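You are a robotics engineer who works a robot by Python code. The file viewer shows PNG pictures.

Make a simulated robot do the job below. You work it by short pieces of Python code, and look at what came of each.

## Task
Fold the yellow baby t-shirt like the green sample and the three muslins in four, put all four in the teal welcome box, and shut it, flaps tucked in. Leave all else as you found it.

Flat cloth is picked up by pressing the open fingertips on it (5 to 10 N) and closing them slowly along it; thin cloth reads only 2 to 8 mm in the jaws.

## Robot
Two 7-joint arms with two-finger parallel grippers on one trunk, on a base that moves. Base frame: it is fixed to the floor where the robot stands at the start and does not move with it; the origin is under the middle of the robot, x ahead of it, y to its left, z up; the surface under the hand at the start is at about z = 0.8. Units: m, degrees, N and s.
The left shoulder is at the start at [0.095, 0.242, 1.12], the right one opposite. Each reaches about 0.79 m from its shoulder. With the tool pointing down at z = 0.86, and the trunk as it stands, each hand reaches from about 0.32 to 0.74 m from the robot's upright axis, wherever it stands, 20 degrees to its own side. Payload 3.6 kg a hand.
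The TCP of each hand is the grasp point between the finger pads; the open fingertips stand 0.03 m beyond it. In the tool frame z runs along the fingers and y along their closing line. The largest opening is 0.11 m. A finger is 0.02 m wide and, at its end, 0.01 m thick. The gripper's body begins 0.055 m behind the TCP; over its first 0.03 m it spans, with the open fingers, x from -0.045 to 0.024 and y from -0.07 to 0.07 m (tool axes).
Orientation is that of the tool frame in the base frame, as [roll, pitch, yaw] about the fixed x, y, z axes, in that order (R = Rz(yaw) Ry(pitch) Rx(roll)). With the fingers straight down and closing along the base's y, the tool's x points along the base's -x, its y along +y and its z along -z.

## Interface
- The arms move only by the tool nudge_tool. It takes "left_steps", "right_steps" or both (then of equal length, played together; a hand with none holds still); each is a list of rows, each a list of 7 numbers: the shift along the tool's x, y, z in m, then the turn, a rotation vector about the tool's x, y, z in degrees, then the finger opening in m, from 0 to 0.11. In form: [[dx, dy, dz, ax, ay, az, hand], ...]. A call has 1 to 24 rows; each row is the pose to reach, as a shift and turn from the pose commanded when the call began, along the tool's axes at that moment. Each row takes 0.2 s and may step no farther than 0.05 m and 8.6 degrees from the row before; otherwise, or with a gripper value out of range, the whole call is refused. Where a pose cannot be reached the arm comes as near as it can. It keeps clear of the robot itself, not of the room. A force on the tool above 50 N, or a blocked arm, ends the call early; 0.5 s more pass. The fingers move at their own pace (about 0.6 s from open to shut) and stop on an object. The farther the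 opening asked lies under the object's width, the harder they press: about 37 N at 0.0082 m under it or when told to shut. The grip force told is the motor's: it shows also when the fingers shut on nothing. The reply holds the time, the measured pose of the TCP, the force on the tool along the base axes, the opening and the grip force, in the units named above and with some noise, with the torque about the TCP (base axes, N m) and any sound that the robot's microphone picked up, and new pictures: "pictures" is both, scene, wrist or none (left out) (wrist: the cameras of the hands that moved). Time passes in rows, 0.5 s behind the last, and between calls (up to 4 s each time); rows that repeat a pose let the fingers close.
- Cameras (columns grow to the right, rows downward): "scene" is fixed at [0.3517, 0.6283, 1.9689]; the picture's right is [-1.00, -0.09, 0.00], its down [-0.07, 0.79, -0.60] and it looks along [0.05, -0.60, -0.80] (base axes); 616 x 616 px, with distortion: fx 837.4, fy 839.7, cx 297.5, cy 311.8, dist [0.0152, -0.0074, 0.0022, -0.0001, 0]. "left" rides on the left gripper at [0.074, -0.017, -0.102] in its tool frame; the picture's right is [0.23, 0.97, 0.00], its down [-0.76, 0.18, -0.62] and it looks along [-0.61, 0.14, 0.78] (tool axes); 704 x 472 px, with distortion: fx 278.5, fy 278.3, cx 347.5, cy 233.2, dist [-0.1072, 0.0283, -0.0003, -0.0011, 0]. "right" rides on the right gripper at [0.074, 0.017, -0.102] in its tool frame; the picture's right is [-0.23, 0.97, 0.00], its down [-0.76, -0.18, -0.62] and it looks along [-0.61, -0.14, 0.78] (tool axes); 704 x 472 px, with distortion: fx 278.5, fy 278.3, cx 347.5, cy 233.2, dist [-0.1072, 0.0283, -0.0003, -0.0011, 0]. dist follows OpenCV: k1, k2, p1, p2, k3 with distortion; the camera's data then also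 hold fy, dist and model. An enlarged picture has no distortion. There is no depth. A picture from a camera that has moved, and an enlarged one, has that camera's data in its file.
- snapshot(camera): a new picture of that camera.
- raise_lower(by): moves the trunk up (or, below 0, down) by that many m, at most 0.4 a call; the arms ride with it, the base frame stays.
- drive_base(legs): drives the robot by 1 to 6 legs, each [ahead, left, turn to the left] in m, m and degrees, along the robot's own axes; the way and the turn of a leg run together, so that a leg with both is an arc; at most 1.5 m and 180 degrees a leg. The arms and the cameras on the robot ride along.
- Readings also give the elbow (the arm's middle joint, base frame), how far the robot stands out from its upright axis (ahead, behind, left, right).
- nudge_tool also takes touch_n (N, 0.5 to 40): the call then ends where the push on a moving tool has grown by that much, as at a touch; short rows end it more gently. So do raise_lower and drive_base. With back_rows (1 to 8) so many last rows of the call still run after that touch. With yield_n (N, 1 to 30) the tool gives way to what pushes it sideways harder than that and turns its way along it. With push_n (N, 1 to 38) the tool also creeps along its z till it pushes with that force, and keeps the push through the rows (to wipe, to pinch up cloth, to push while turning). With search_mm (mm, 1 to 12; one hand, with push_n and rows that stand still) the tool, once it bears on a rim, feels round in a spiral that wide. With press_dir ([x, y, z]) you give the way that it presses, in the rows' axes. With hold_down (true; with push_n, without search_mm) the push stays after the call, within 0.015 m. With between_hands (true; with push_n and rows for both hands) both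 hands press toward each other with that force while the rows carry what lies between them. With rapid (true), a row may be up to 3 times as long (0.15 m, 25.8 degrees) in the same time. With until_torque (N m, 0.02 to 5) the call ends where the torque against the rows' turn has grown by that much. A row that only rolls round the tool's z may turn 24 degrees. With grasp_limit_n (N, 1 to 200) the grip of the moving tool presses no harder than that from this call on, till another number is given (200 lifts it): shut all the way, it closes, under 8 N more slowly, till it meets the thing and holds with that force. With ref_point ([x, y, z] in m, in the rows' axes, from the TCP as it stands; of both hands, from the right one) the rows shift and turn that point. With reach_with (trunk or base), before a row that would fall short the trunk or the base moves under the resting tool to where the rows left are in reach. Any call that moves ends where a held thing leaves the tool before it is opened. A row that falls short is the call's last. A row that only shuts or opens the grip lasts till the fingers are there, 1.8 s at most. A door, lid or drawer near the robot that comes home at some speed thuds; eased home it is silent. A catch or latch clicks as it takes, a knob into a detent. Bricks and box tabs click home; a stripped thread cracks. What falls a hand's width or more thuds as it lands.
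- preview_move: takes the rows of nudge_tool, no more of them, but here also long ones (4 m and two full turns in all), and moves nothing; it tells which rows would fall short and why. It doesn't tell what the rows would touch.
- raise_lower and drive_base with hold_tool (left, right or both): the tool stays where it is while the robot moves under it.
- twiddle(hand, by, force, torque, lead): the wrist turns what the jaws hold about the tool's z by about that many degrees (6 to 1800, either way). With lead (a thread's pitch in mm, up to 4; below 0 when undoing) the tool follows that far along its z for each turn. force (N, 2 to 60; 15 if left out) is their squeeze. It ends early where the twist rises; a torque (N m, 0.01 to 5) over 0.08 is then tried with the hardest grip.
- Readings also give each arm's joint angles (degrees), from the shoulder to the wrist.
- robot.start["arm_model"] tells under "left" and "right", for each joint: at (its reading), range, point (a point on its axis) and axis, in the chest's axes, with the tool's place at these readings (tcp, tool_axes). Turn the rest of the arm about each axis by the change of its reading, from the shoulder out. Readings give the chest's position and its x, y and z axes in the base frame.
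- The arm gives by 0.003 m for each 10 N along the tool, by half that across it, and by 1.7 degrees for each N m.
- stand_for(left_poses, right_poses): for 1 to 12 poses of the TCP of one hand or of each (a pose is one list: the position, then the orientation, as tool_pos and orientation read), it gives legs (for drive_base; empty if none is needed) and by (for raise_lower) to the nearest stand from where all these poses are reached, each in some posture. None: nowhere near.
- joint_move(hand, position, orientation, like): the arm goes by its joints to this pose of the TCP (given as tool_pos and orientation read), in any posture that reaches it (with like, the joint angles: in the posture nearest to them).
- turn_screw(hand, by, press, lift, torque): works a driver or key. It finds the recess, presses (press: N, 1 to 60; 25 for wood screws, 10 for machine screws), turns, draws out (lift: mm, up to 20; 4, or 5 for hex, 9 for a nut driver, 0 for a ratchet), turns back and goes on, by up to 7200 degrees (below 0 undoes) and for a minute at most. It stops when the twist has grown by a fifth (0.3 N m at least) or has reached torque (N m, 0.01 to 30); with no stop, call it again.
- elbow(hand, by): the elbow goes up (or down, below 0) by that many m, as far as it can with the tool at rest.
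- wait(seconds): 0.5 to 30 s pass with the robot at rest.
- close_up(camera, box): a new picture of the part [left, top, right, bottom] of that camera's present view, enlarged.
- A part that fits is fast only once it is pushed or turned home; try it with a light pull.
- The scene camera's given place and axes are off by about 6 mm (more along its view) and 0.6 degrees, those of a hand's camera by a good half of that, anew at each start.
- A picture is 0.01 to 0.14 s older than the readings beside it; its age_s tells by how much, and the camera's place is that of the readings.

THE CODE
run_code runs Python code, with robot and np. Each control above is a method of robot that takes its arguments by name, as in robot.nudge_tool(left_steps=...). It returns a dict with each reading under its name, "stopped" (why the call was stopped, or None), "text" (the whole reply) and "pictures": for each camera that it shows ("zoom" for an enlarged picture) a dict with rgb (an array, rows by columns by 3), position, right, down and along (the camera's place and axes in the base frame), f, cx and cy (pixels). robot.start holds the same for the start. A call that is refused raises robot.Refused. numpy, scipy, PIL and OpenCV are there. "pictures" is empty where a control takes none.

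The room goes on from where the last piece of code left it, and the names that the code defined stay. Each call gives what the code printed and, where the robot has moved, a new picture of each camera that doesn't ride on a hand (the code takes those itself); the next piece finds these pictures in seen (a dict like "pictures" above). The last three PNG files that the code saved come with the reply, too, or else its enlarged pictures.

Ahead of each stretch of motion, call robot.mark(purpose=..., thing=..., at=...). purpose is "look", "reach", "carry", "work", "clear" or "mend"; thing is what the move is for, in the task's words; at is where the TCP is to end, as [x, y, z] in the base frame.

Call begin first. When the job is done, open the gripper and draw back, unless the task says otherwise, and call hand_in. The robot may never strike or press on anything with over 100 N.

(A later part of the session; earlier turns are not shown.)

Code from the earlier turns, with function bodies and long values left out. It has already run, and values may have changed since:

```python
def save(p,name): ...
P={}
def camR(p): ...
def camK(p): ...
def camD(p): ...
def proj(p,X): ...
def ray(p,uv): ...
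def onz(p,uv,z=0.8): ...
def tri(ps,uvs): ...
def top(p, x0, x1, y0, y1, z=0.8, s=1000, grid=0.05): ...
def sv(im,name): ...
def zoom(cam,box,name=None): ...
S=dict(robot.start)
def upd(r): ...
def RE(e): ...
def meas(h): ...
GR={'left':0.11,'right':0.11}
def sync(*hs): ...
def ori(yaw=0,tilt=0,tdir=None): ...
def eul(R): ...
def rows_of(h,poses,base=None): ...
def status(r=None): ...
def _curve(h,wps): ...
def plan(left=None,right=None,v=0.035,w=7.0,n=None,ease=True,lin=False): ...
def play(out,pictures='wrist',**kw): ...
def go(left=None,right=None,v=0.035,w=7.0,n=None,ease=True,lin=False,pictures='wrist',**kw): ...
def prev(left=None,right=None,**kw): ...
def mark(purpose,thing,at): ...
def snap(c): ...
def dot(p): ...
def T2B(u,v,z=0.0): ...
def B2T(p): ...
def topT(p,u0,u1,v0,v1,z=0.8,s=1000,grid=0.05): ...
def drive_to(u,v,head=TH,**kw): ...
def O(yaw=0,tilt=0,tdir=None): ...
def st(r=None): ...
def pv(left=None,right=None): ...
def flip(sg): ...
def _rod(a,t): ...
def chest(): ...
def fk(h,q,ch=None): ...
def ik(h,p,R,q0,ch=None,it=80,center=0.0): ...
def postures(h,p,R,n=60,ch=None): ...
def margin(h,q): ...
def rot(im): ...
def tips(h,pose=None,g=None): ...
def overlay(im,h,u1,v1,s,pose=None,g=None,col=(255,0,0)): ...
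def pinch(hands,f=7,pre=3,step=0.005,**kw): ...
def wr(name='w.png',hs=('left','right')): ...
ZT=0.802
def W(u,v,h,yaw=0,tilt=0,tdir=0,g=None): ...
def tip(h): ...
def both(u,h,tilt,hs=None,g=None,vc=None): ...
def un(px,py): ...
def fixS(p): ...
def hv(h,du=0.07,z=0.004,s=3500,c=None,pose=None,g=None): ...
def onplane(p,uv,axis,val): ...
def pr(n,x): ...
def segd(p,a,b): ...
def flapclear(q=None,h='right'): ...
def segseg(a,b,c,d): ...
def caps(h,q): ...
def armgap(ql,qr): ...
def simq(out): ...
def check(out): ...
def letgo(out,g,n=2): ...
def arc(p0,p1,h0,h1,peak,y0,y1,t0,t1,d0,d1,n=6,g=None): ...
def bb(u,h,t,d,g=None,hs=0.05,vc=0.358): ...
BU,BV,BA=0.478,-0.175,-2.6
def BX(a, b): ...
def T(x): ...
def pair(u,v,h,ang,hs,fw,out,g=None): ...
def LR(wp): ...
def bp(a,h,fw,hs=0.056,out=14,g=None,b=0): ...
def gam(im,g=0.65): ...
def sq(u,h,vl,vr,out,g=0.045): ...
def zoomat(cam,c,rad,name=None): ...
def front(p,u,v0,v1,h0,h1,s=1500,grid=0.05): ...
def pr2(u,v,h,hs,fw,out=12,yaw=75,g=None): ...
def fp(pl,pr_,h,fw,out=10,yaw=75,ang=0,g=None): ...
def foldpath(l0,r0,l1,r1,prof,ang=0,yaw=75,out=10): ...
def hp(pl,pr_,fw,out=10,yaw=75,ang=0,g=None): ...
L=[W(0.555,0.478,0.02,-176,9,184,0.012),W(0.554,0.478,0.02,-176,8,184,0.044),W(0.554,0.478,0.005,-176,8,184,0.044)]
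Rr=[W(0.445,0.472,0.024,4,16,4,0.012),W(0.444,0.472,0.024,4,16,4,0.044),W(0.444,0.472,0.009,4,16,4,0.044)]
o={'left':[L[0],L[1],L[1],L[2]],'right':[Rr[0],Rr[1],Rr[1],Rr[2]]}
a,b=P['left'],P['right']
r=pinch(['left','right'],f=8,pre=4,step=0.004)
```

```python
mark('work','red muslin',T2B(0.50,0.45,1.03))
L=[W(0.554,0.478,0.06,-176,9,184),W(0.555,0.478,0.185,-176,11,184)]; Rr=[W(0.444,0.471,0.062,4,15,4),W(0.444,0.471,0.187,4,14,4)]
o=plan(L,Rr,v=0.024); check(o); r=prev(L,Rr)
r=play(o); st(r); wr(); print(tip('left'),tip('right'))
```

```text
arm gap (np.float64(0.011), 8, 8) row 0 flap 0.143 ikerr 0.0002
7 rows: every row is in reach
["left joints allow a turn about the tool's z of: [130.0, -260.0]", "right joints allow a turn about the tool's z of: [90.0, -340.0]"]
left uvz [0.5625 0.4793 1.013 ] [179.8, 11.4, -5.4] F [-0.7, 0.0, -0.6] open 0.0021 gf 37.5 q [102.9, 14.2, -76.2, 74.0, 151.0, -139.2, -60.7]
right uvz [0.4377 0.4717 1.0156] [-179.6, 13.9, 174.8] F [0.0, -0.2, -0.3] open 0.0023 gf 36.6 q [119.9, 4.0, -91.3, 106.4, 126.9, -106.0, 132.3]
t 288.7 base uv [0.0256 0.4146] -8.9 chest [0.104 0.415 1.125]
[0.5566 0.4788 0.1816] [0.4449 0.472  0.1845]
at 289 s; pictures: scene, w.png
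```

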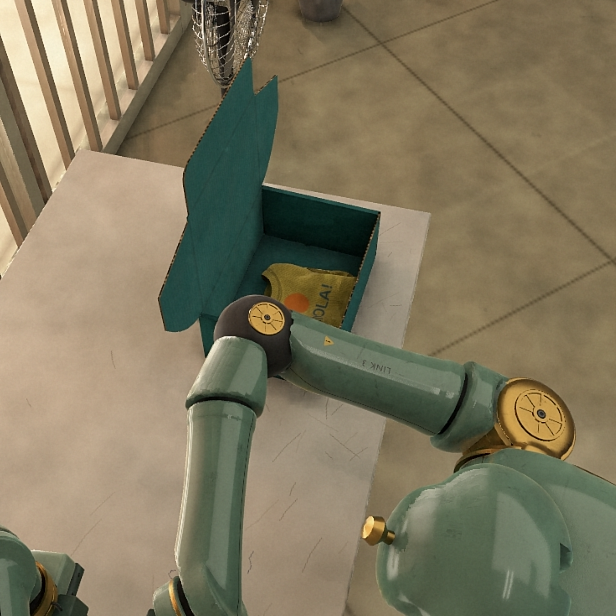

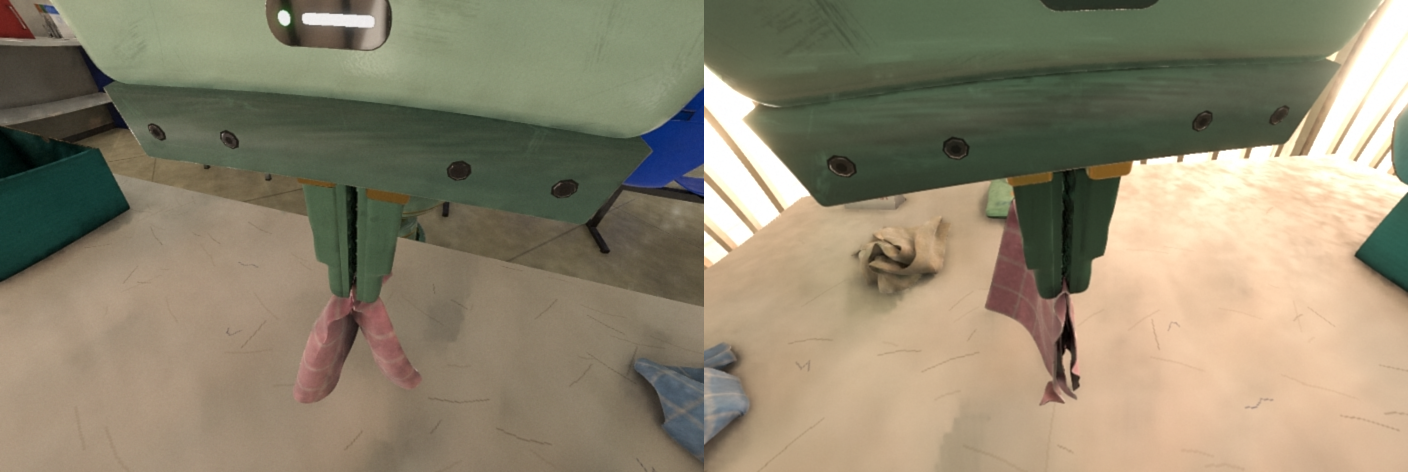

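```python
sync()
def rp(u,v,h,ang,hs,fw,outl,outr):
    t=np.radians(ang); res=[]
    for sg,out in((1,outl),(-1,outr)):
        vec=out*np.array([sg*np.sin(t),-sg*np.cos(t)])+np.array([fw,0])
        res.append(W(u-sg*hs*np.sin(t),v+sg*hs*np.cos(t),h,-90*sg+ang,np.linalg.norm(vec),np.degrees(np.arctan2(vec[1],vec[0]))))
    return res
L,Rr=LR([rp(0.495,0.455,0.225,-58,0.056,6,12,13),rp(0.485,0.435,0.265,-30,0.056,15,12,13),rp(0.47,0.415,0.30,BA,0.056,25,13,13)])
o=plan(L,Rr,v=0.03,w=7); check(o); r=prev(L,Rr)
if 'every row' in r['text']:
    mark('carry','red muslin',W(*BX(0.0,0),0.07)[0])
    r=play(o); st(r); print(tip('left'),tip('right'))
    a=zoom('left',[220,0,480,200]); b=zoom('right',[220,0,480,200]); sv(gam(np.hstack([rot(a['rgb'])[:470],rot(b['rgb'])[:470]]),0.85),'z2.png')
    z=fixS(zoom('scene',[110,490,290,616],'z1.png'))
```

```text
arm gap (np.float64(0.017), 8, 8) row 0 flap 0.147 ikerr 0.0002
14 rows: every row is in reach
["left joints allow a turn about the tool's z of: [240.0, -170.0]", "right joints allow a turn about the tool's z of: [160.0, -250.0]"]
left uvz [0.4598 0.4769 1.1285] [154.6, 11.7, 75.6] F [-0.5, -3.5, -0.6] open 0.0021 gf 36.7 q [127.7, 32.8, -80.8, 122.0, 127.7, -102.4, 31.6]
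right uvz [0.4557 0.3529 1.1279] [-154.7, 13.5, -98.7] F [-0.1, 3.7, 0.1] open 0.0023 gf 36.7 q [112.0, 29.0, -63.2, 123.9, 132.7, -126.0, 51.3]
t 293.5 base uv [0.0256 0.4146] -8.9 chest [0.104 0.415 1.125]
[0.4721 0.4703 0.3   ] [0.4684 0.3593 0.2995]
at 294 s; pictures: scene, z2.png, z1.png
```

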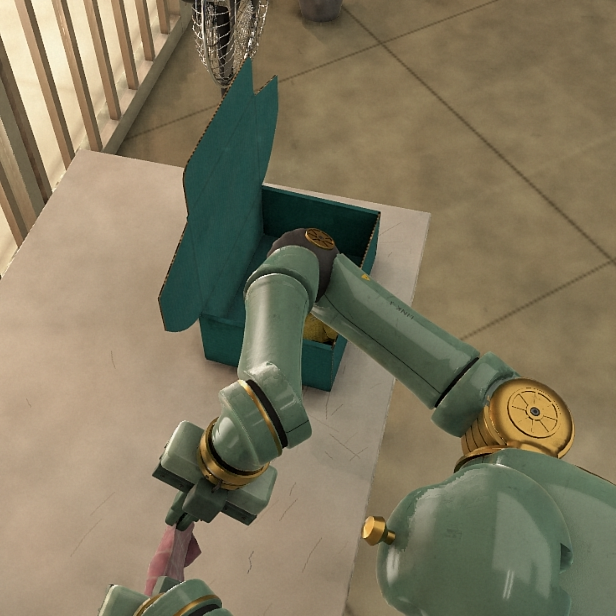

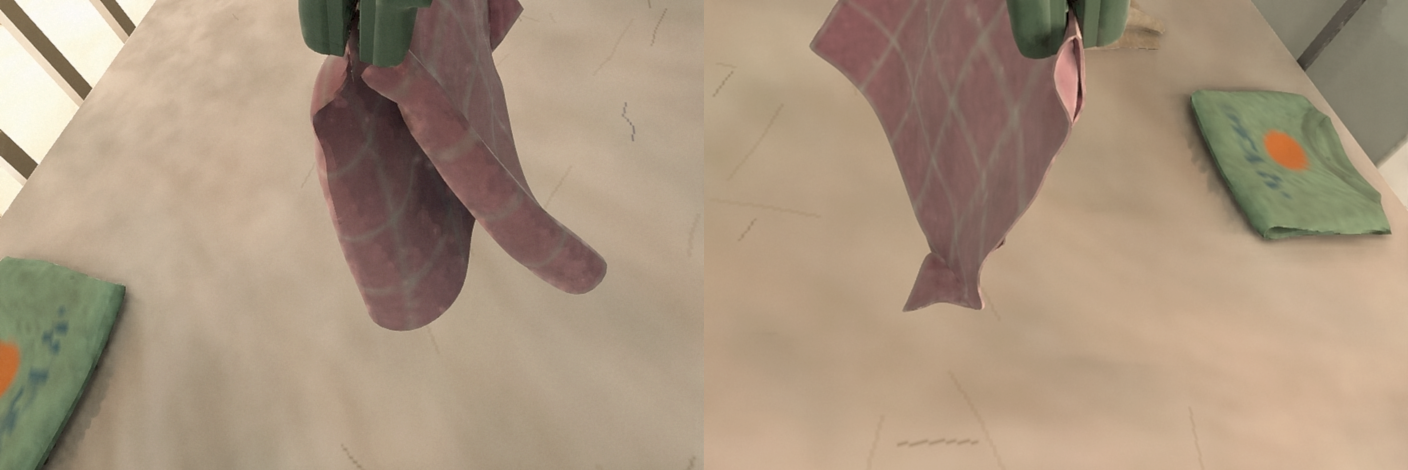

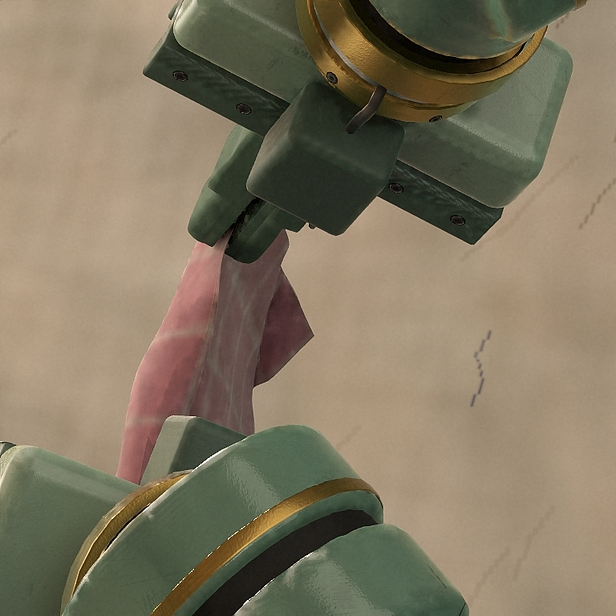

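```python
r=drive_to(-0.02,-0.168); st(r); snap('left'); snap('right'); print(tip('left'),tip('right'))
zl=zoom('left',[60,0,420,240]); zr=zoom('right',[280,0,640,240])
sv(gam(np.hstack([topT(p,0.33,0.62,-0.34,0.02,z=ZT+0.12,s=1800,grid=0.02) for p in(P['left'],P['right'])])),'t1.png')
```

```text
left uvz [ 0.4123 -0.1125  1.1279] [154.6, 11.7, 74.9] F [-0.7, -3.3, -1.0] open 0.0021 gf 36.8 q [127.7, 32.7, -80.8, 122.0, 127.6, -102.4, 31.6]
right uvz [ 0.407  -0.2361  1.1279] [-154.7, 13.7, -99.2] F [-0.1, 2.9, 0.0] open 0.0023 gf 37.2 q [111.8, 29.1, -63.0, 124.0, 132.6, -125.9, 51.1]
t 298.5 base uv [-0.0237 -0.1713] -9.6 chest [ 0.056 -0.17   1.125]
[ 0.4245 -0.1192  0.2994] [ 0.4198 -0.2297  0.2995]
at 299 s; pictures: scene, t1.png
```

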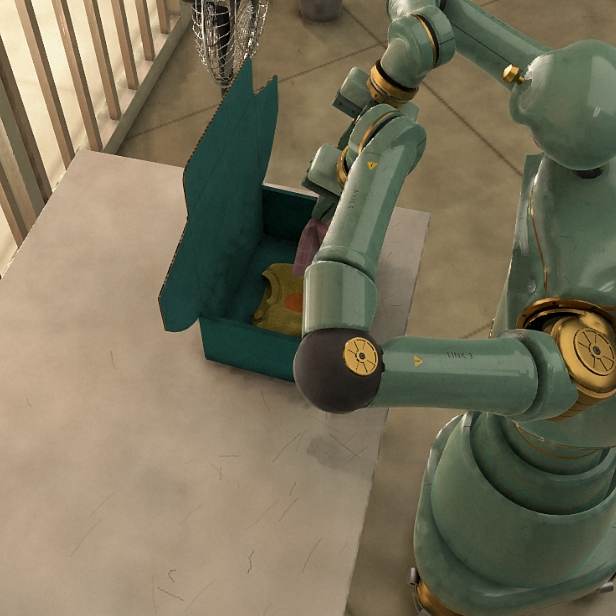

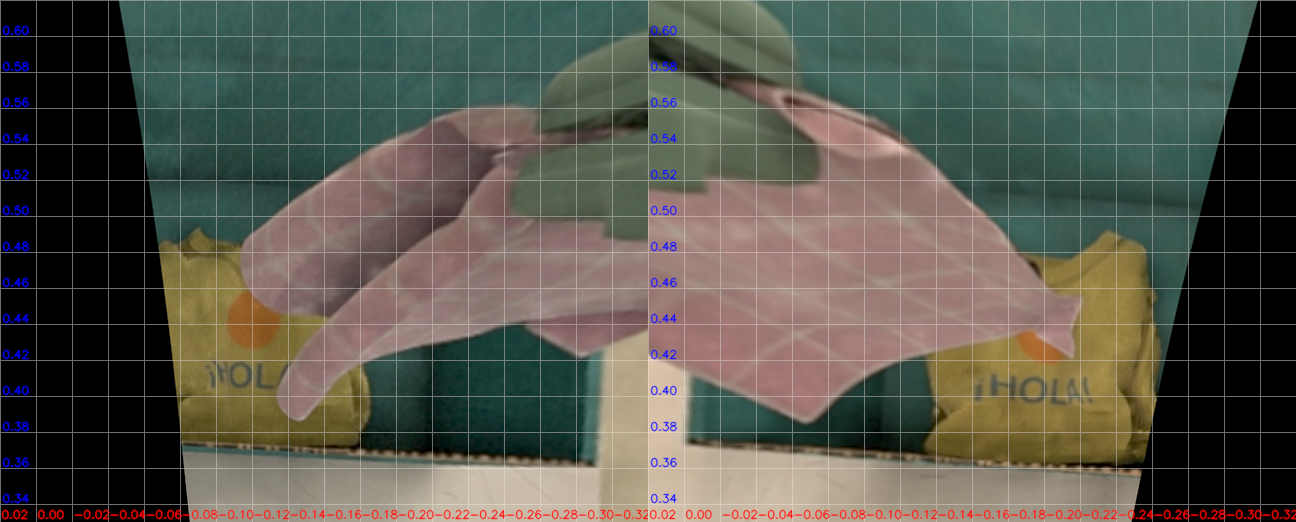

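```python
def inpath(hs,top=0.0,b=0.005):
    return LR([bp(a,h,fw,hs,13,b=b) for a,h,fw in[(-0.125,0.275,12),(-0.15,0.225,5),(-0.143,0.18,3),(-0.09,0.155,3),(-0.03,0.128+top*.4,6),(0.02,0.092+top*.8,14),(0.058,0.068+top,20)]])
L,Rr=inpath(0.054)
o=plan(L,Rr,v=0.026); check(o); r=prev(L,Rr)
if 'every row' in r['text']:
    mark('carry','red muslin',(L[-1][0]+Rr[-1][0])/2)
    r=play(o); st(r); print(tip('left'),tip('right'))
    sv(gam(np.hstack([rot(P['left']['rgb']),rot(P['right']['rgb'])])),'w.png')
    z=fixS(zoom('scene',[170,170,400,400],'z1.png'))
```

```text
arm gap (np.float64(0.014), 8, 8) row 15 flap 0.207 ikerr 0.0
13 rows: every row is in reach
["left joints allow a turn about the tool's z of: [180.0, -160.0]", "right joints allow a turn about the tool's z of: [150.0, -190.0]"]
left uvz [ 0.5235 -0.102   0.8978] [159.6, 12.7, 75.7] F [-0.1, 0.0, -0.7] open 0.0021 gf 36.8 q [92.9, 32.0, -87.7, 106.0, 90.8, -84.5, 8.5]
right uvz [ 0.5182 -0.2224  0.8981] [-159.8, 12.4, -99.6] F [-0.4, -0.2, 0.0] open 0.0023 gf 37.1 q [72.2, 23.3, -62.5, 105.6, 87.4, -111.8, 17.2]
t 303.7 base uv [-0.0238 -0.171 ] -9.6 chest [ 0.056 -0.169  1.125]
[ 0.5334 -0.1091  0.0684] [ 0.5286 -0.2164  0.0686]
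at 304 s; pictures: scene, w.png, z1.png
```

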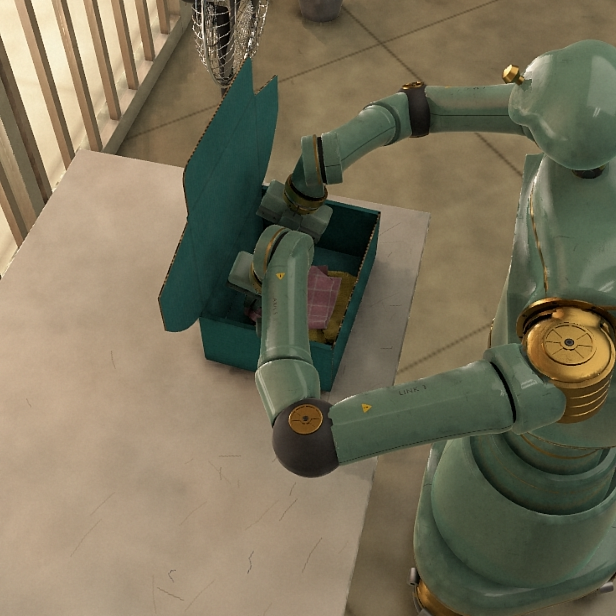

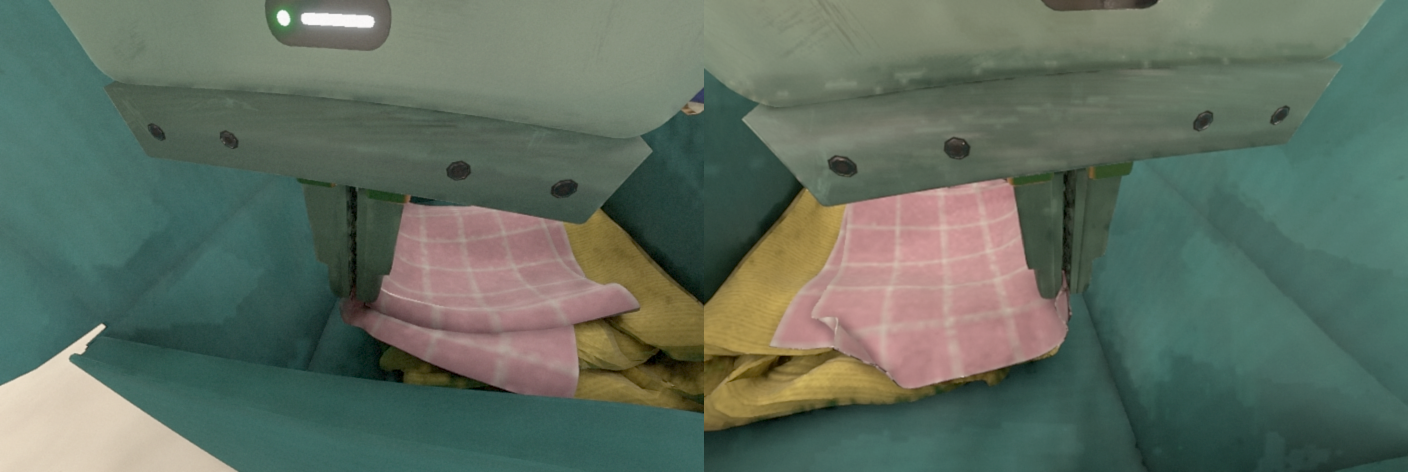

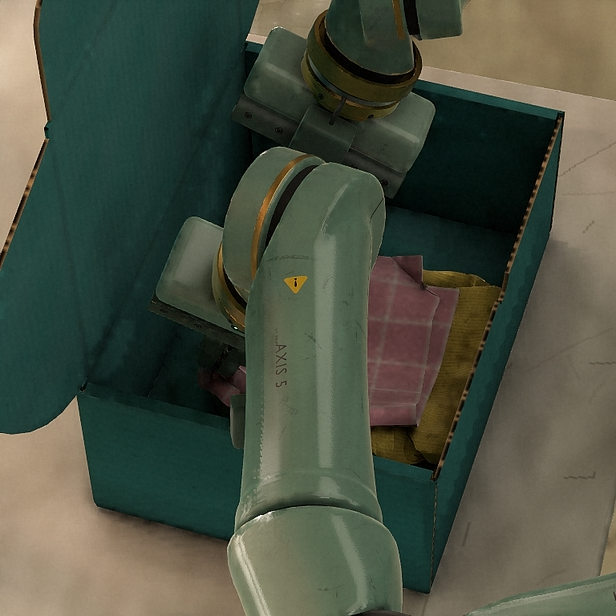

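```python
def outpath(hs,top=0.0,b=0.005):
    return LR([bp(0.056,0.10+top,20,hs+0.006,13,g=0.022,b=b),bp(0.02,0.18,12,0.085,11,b=b),bp(-0.025,0.23,2,0.115,7,g=0.045,b=b)])
GR['left']=GR['right']=0.022
L,Rr=outpath(0.054)
o=letgo(plan(L,Rr,v=0.03),0.022,3); check(o)
mark('clear','red muslin',L[-1][0])
r=play(o); st(r)
def boxlook(zz=0.045):
    zl=zoomat('left',(0.47,-0.16,zz),0.115); zr=zoomat('right',(0.47,-0.16,zz),0.115)
    sv(gam(np.hstack([rot(zl['rgb'])[:470],rot(zr['rgb'])[:470]])),'z2.png')
    sv(gam(np.hstack([topT(p,0.35,0.59,-0.28,-0.03,z=ZT+zz,s=2400,grid=0.02) for p in(zl,zr)])),'t1.png')
    return zl,zr
zl,zr=boxlook()
```

```text
arm gap (np.float64(0.014), 8, 8) row 0 flap 0.207 ikerr 0.0
["left joints allow a turn about the tool's z of: [220.0, -200.0]", "right joints allow a turn about the tool's z of: [190.0, -230.0]"]
left uvz [ 0.4522 -0.0406  1.0622] [178.1, 7.0, 78.2] F [-0.4, 0.2, -0.1] open 0.0452 gf 0.0 q [120.1, 38.4, -88.5, 107.6, 143.8, -110.2, 14.2]
right uvz [ 0.4412 -0.2766  1.0627] [-177.8, 7.0, -101.9] F [-0.2, -0.2, -0.1] open 0.0455 gf 0.0 q [105.8, 32.7, -70.1, 108.8, 145.4, -128.2, 36.5]
t 306.6 base uv [-0.0238 -0.171 ] -9.6 chest [ 0.056 -0.169  1.126]
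at 307 s; pictures: scene, z2.png, t1.png
```

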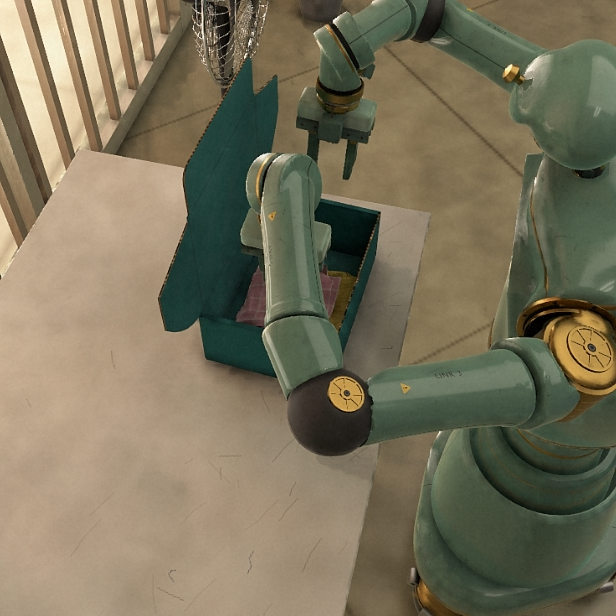

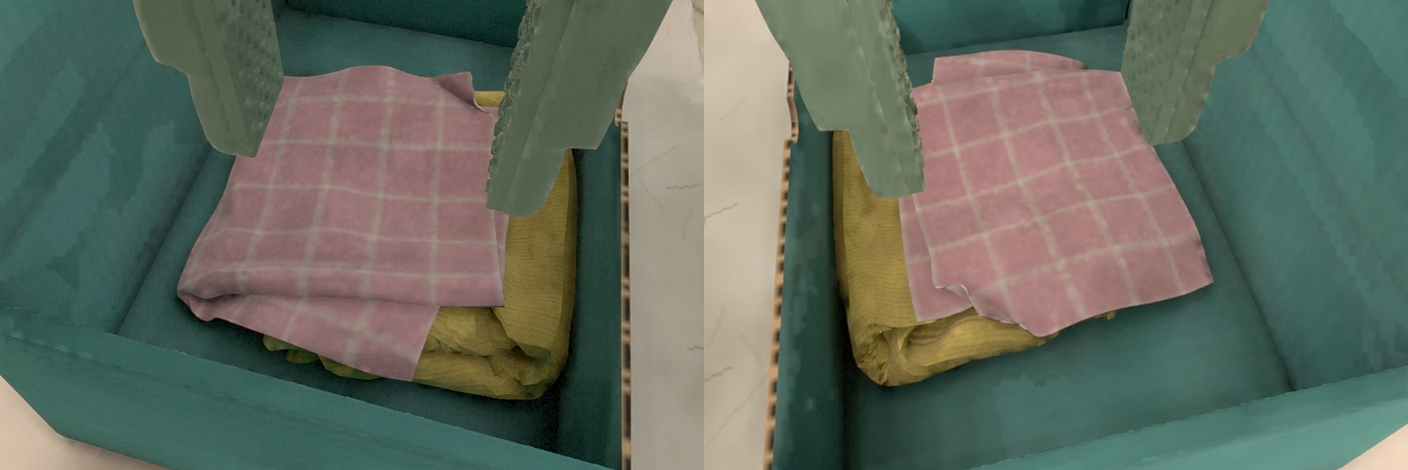

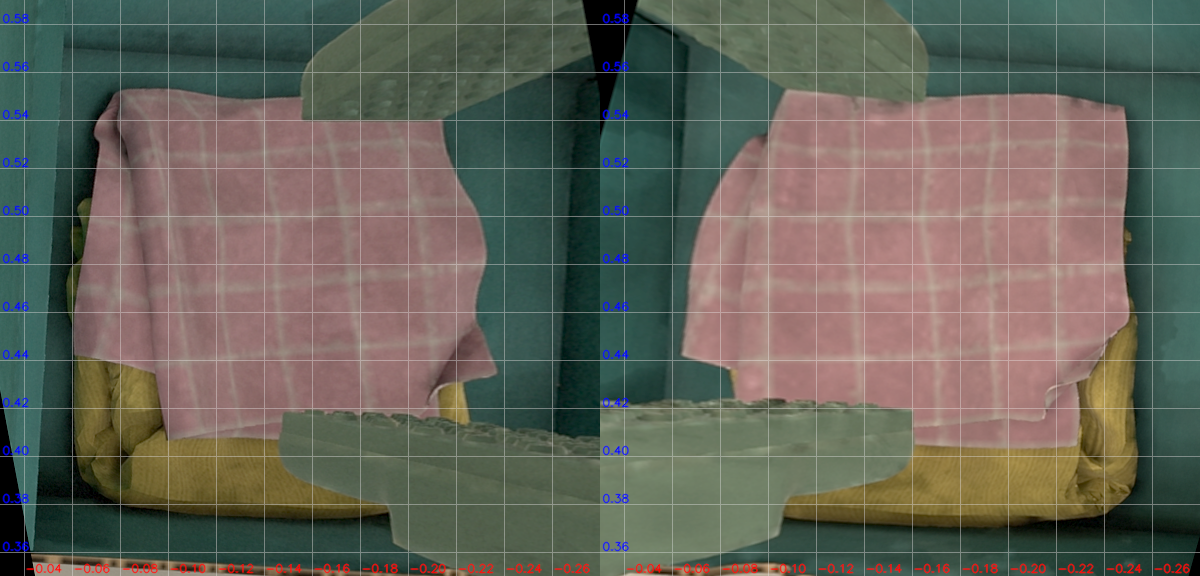

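```python
L=[W(0.462,-0.046,0.12,-90+BA,-2,-90,0.012),W(0.460,-0.046,0.040,-90+BA,-4,-90,0.012),W(0.452,-0.082,0.040,-90+BA,0,-90),W(0.452,-0.070,0.05,-90+BA,0,-90),W(0.453,-0.055,0.13,-90+BA,2,-90,0.03),W(0.453,-0.047,0.23,-90+BA,7,-90,0.045)]
mark('work','red muslin',L[2][0])
r=go(left=L[:2],v=0.034,pictures='none'); r=go(left=L[2:3],v=0.012,pictures='none'); print(S['left_wrist_force'])
mark('clear','red muslin',L[-1][0])
r=go(left=L[3:],v=0.034); st(r); zl,zr=boxlook()
```

```text
[-0.8, 0.0, -0.2]
["left joints allow a turn about the tool's z of: [220.0, -200.0]"]
left uvz [ 0.452  -0.0431  1.0624] [179.5, 6.9, 77.8] F [-0.4, 0.4, 0.0] open 0.046 gf 0.0 q [119.9, 37.5, -88.3, 106.3, 145.7, -111.5, 14.1]
right uvz [ 0.4413 -0.2767  1.0626] [-177.9, 6.9, -101.8] F [-0.1, -0.1, 0.2] open 0.0455 gf 0.1 q [106.0, 32.7, -70.2, 108.8, 145.6, -128.3, 36.5]
t 311.8 base uv [-0.0238 -0.171 ] -9.6 chest [ 0.056 -0.169  1.125]
at 312 s; pictures: scene, z2.png, t1.png
```

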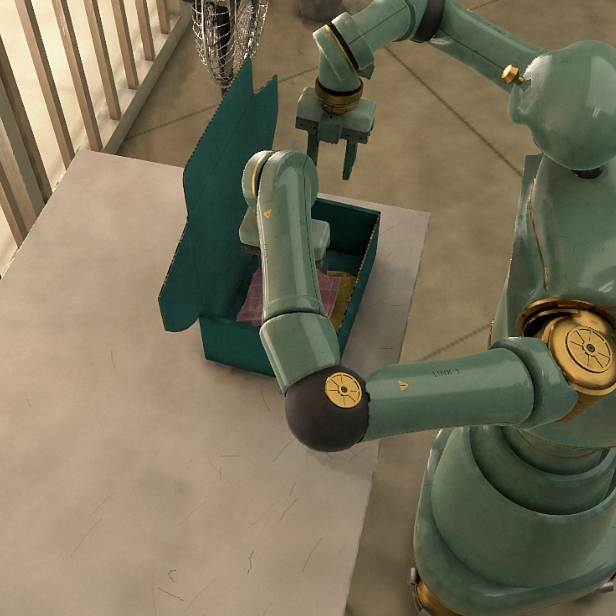

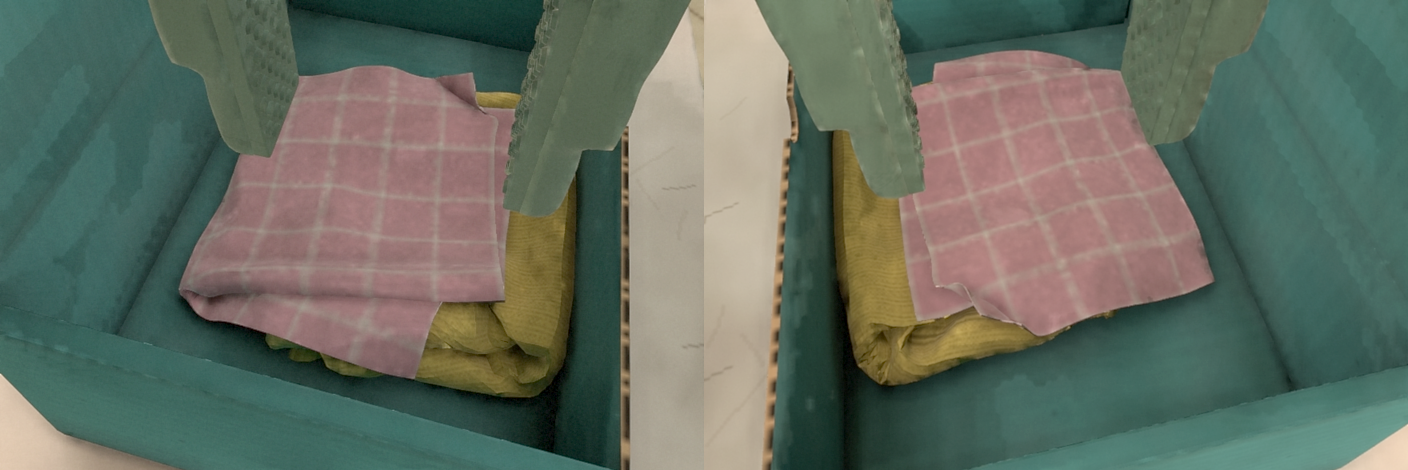

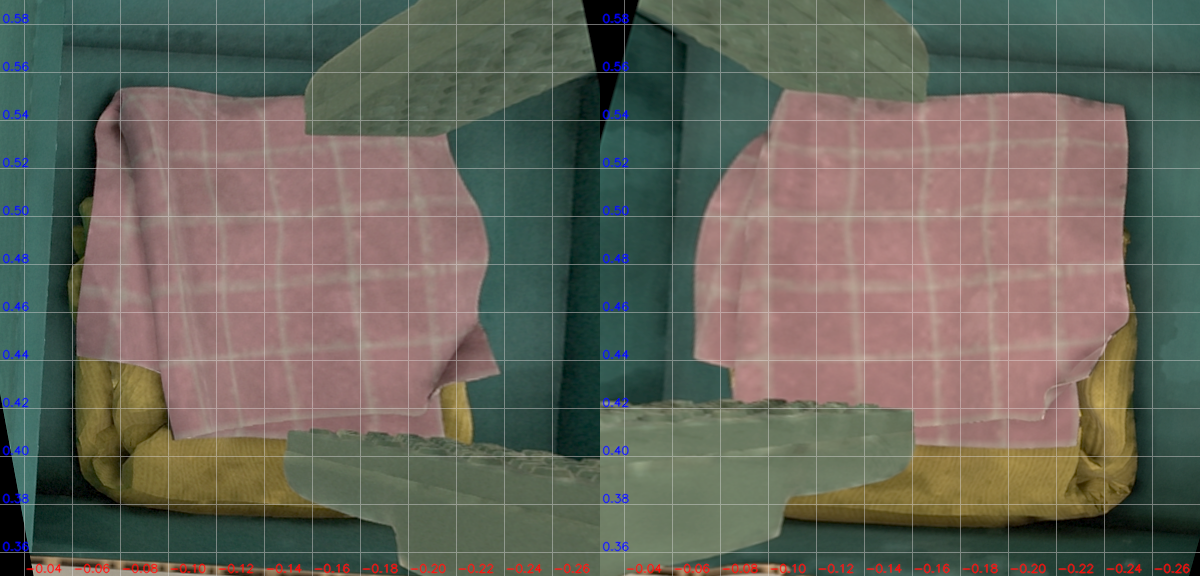

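```python
mark('reach','blue muslin',T2B(0.40,0.91,0.835))
r=drive_to(0.02,0.83); st(r); snap('left'); snap('right'); wr()
A=zoomat('left',(0.48,0.88),0.12); B=zoomat('right',(0.48,0.88),0.12)
sv(gam(np.hstack([rot(A['rgb'])[:470],rot(B['rgb'])[:470]]),0.75),'z2.png')
sv(gam(np.hstack([topT(p,0.35,0.60,0.76,1.02,z=ZT+0.004,s=2500,grid=0.02) for p in(A,B)]),0.75),'t1.png')
```

```text
left uvz [0.4801 0.972  1.0621] [179.5, 6.9, 79.4] F [-0.3, 0.4, -0.1] open 0.046 gf 0.0 q [119.9, 37.5, -88.3, 106.3, 145.7, -111.5, 14.1]
right uvz [0.4756 0.7382 1.0626] [-177.9, 6.9, -100.2] F [-0.4, -0.1, 0.0] open 0.0455 gf 0.0 q [106.0, 32.7, -70.1, 108.8, 145.6, -128.3, 36.5]
t 317.6 base uv [0.0107 0.8348] -8.2 chest [0.088 0.835 1.125]
at 318 s; pictures: scene, w.png, z2.png, t1.png
```

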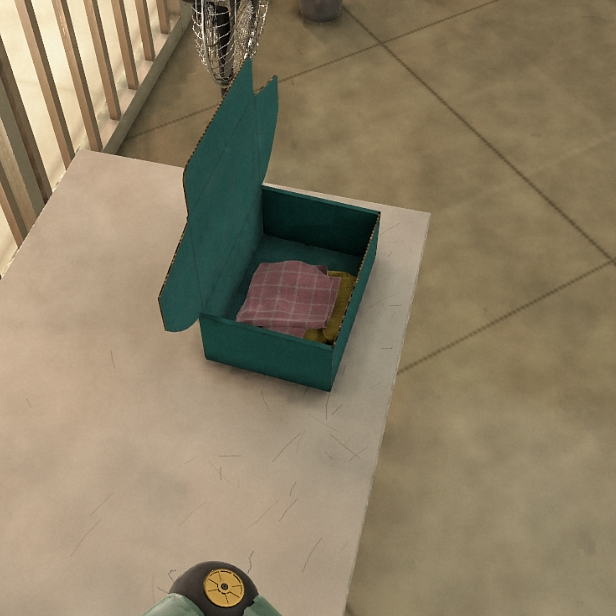

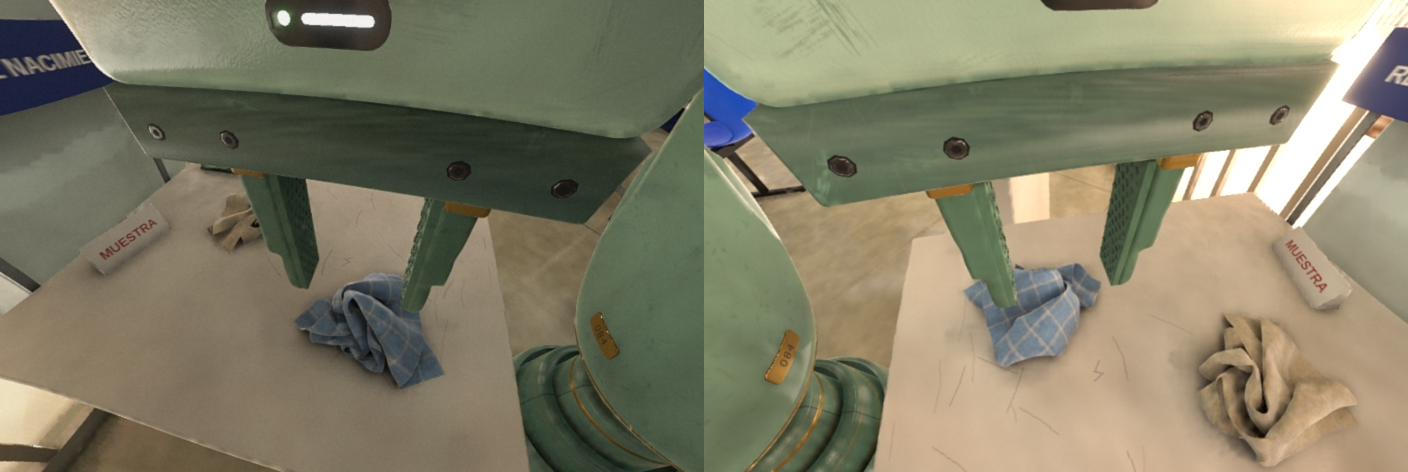

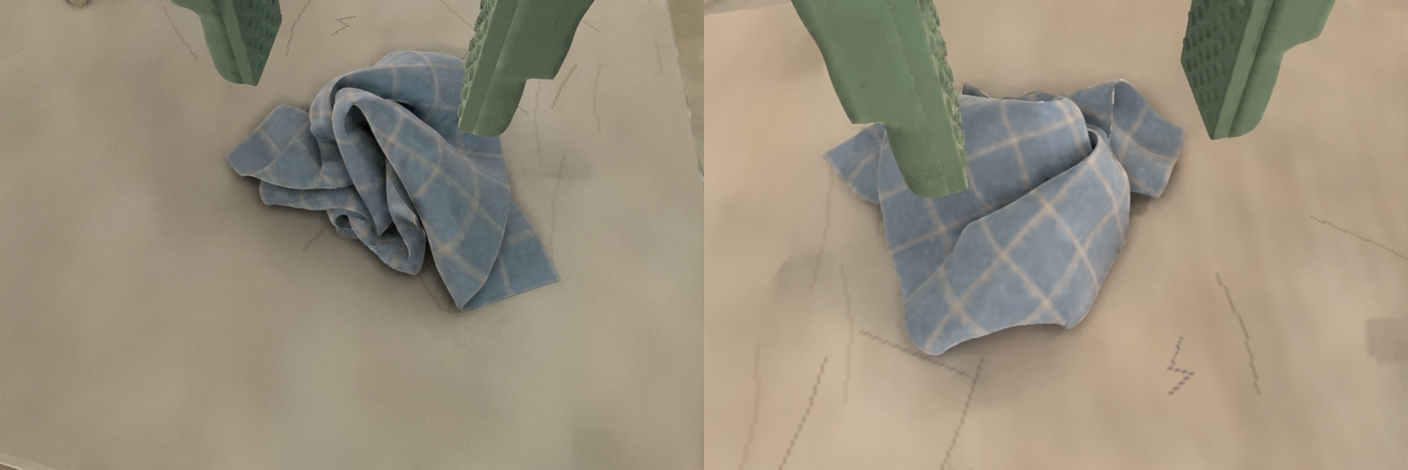

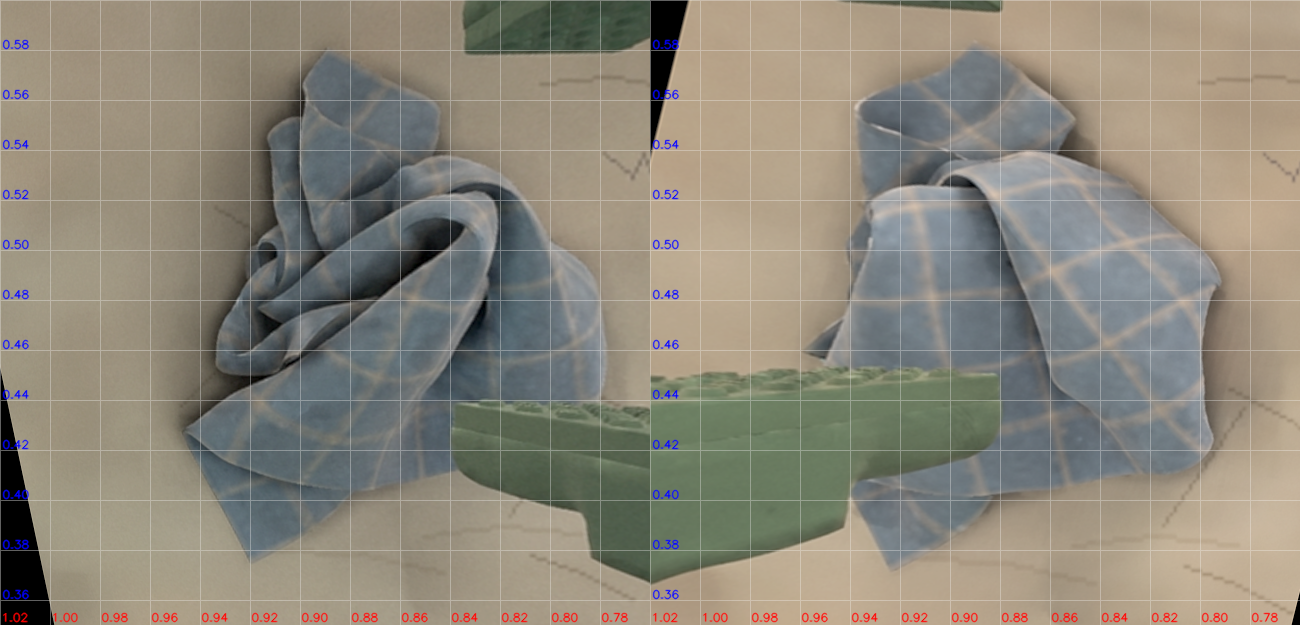

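```python
C1=zoomat('left',(0.545,0.89),0.05); C2=zoomat('right',(0.55,0.89),0.05)
sv(gam(np.hstack([rot(C1['rgb'])[:470],rot(C2['rgb'])[:470]]),0.7),'z2.png')
C3=zoomat('left',(0.46,0.91),0.06); C4=zoomat('right',(0.46,0.82),0.06)
sv(gam(np.hstack([rot(C3['rgb'])[:470],rot(C4['rgb'])[:470]]),0.7),'z3.png')
BG=zoomat('right',(0.72,0.71),0.11); sv(gam(np.hstack([rot(BG['rgb'])[:470],topT(BG,0.61,0.83,0.60,0.84,z=ZT+0.004,s=2140,grid=0.02)[:470]]),0.8),'z1.png')
```

```text
at 318 s; pictures: z2.png, z3.png, z1.png
```

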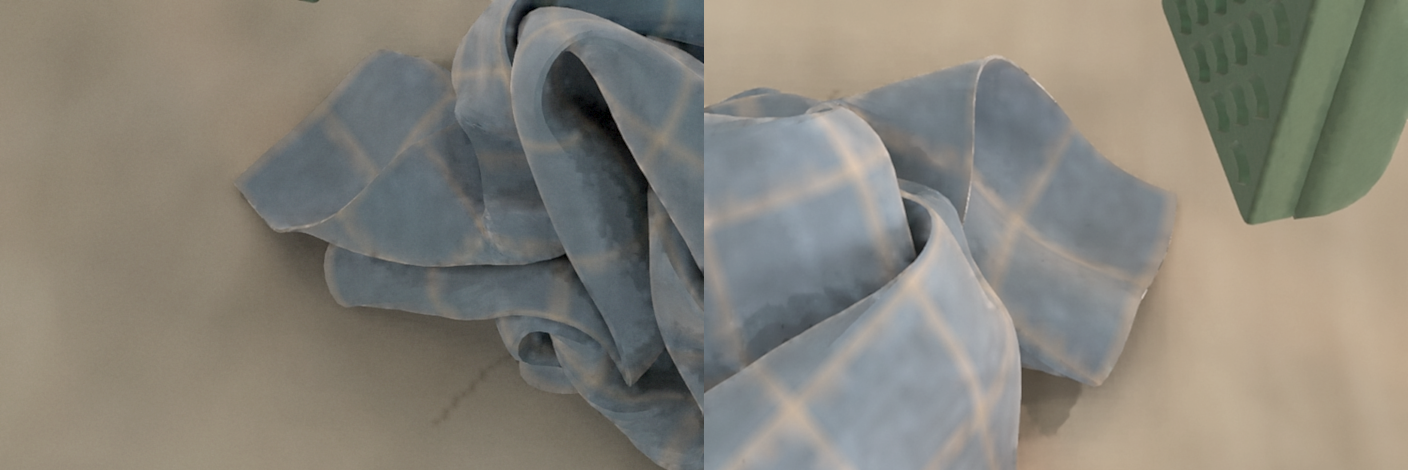

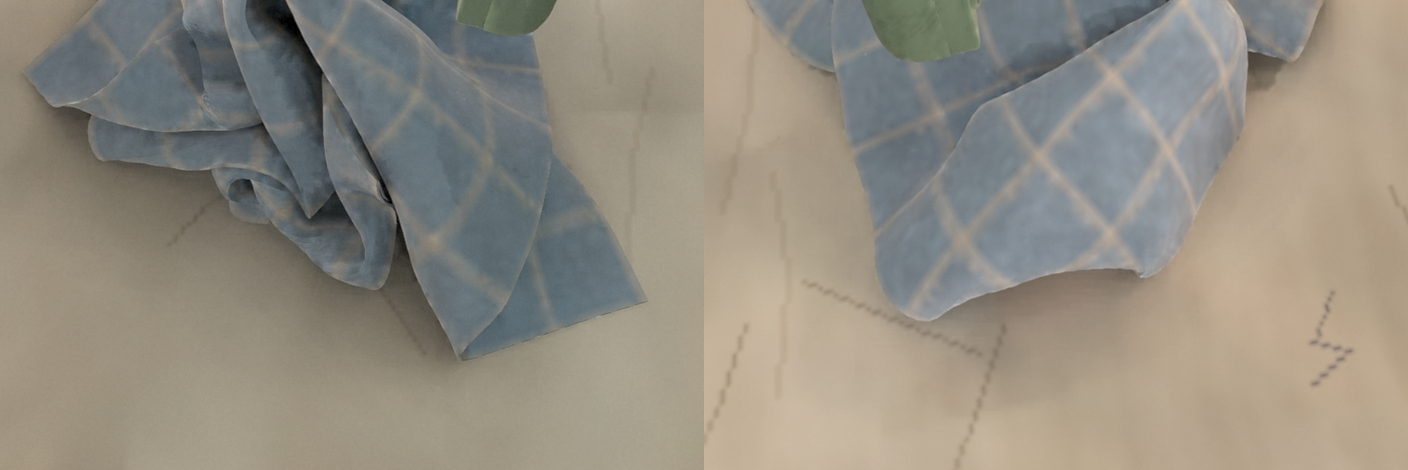

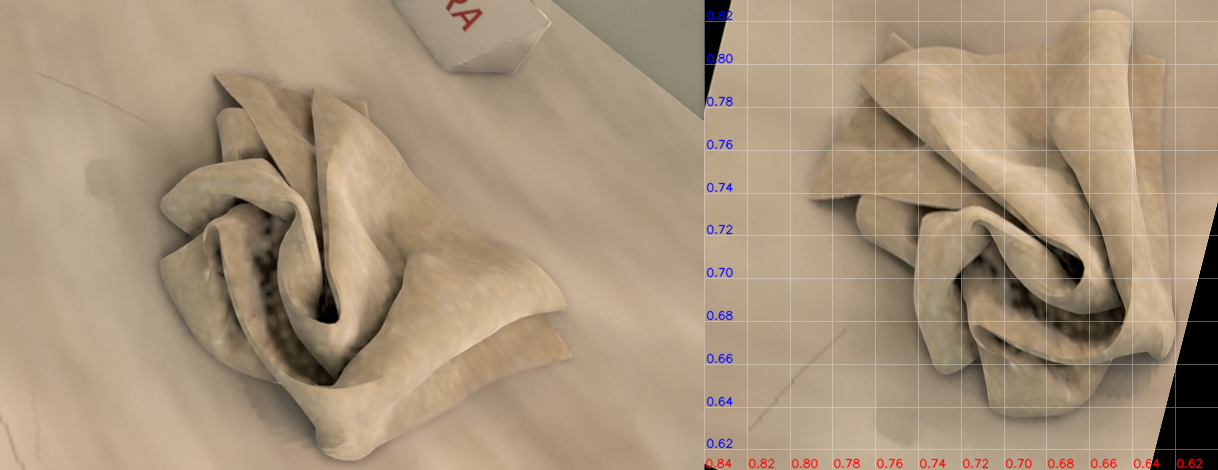

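```python
L=[W(0.42,0.945,0.13,-100,2,-90,0.03),W(0.390,0.918,0.05,-106,0,0,0.023)]
Rr=[W(0.545,0.82,0.15,100,3,90,0.03),W(0.565,0.884,0.06,110,0,0,0.023)]
o=plan(L,Rr,v=0.036,w=8); check(o); r=prev(L,Rr,v=0.036,w=8)
if 'every row' in r['text']:
    mark('reach','blue muslin',W(0.390,0.918,0.002)[0])
    r=play(o); st(r); wr()
    sv(gam(np.hstack([hv('left',du=0.06,s=4000,z=0.0),hv('right',du=0.06,s=4000,z=0.003)]),0.7),'t1.png')
```

```text
arm gap (np.float64(0.021), 5, 5) row 6 flap 0.398 ikerr 0.0
8 rows: every row is in reach
["left joints allow a turn about the tool's z of: [220.0, -160.0]", "right joints allow a turn about the tool's z of: [210.0, -180.0]"]
left uvz [0.3898 0.9177 0.8817] [179.9, 0.2, 64.7] F [-0.5, 0.4, -0.4] open 0.0242 gf 0.1 q [99.7, 28.3, -97.6, 124.4, 114.6, -101.0, 20.5]
right uvz [0.5649 0.8832 0.8923] [180.0, 0.1, -79.2] F [-0.1, -0.1, 0.2] open 0.0244 gf 0.0 q [84.0, -2.9, -67.7, 64.8, 108.7, -127.5, -2.2]
t 319.7 base uv [0.0108 0.8346] -8.2 chest [0.088 0.835 1.125]
at 320 s; pictures: scene, w.png, t1.png
```

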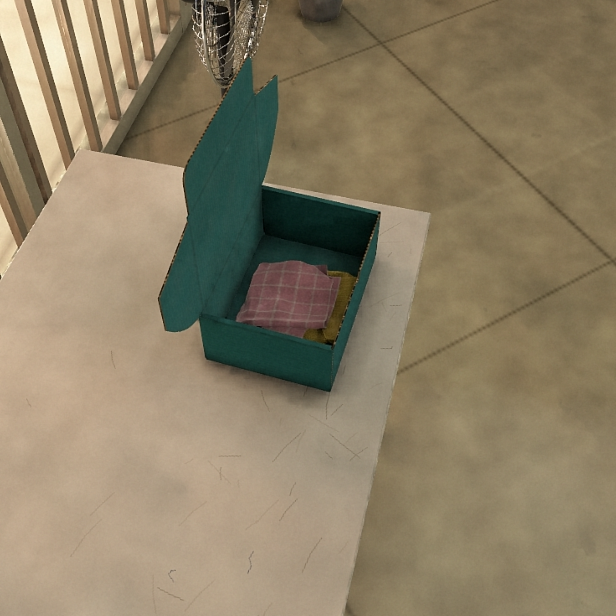

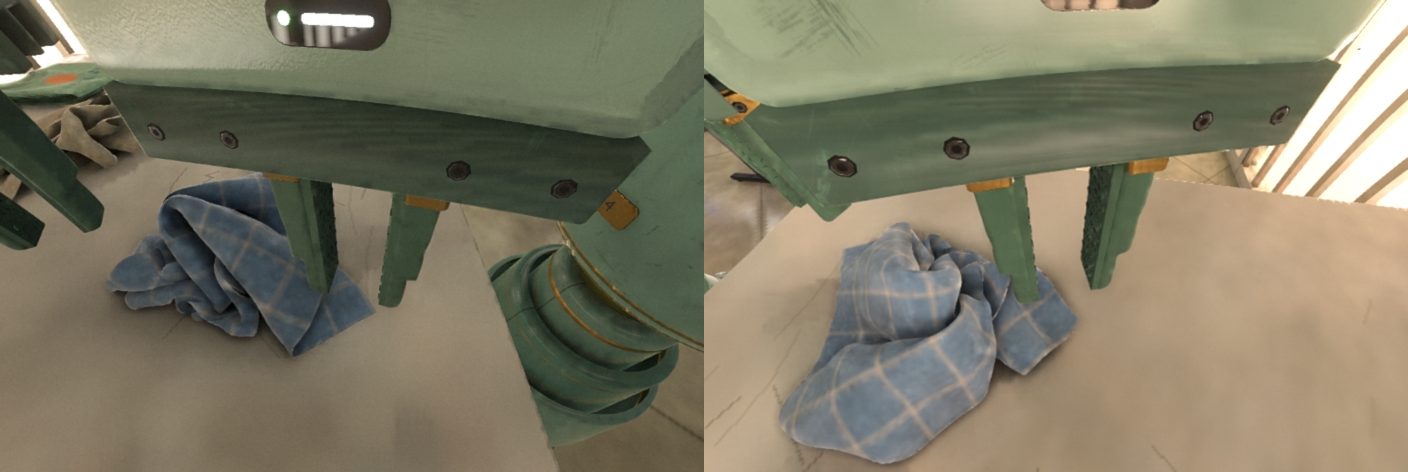

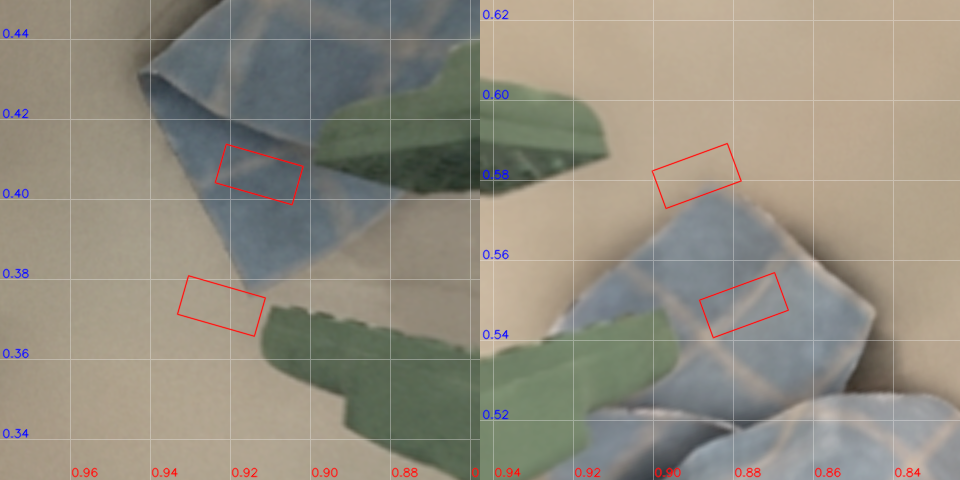

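```python
L=[W(0.3905,0.912,0.004,-106,0,0,0.022)]; Rr=[W(0.5625,0.880,0.007,104,0,0,0.024)]
r=go(L,Rr,v=0.02,pictures='none')
r=pinch(['left','right'],f=7,pre=4,step=0.004); st(r); print(tip('left'),tip('right')); wr()
```

```text
["left joints allow a turn about the tool's z of: [200.0, -160.0]", "right joints allow a turn about the tool's z of: [180.0, -170.0]"]
left uvz [0.39   0.9116 0.8318] [179.6, -0.1, 64.7] F [0.6, -0.5, 8.0] open 0.0018 gf 36.7 q [92.8, 26.6, -100.4, 121.2, 105.0, -98.6, 19.3]
right uvz [0.5624 0.8801 0.8344] [-179.9, 0.1, -85.3] F [-1.6, -1.0, 7.8] open 0.0 gf 29.3 q [78.0, -2.7, -69.0, 63.0, 99.2, -119.6, -2.8]
t 324.5 base uv [0.0108 0.8346] -8.2 chest [0.087 0.834 1.125]
[ 3.902e-01  9.116e-01 -2.000e-04] [0.5624 0.8802 0.0024]
at 325 s; pictures: scene, w.png
```

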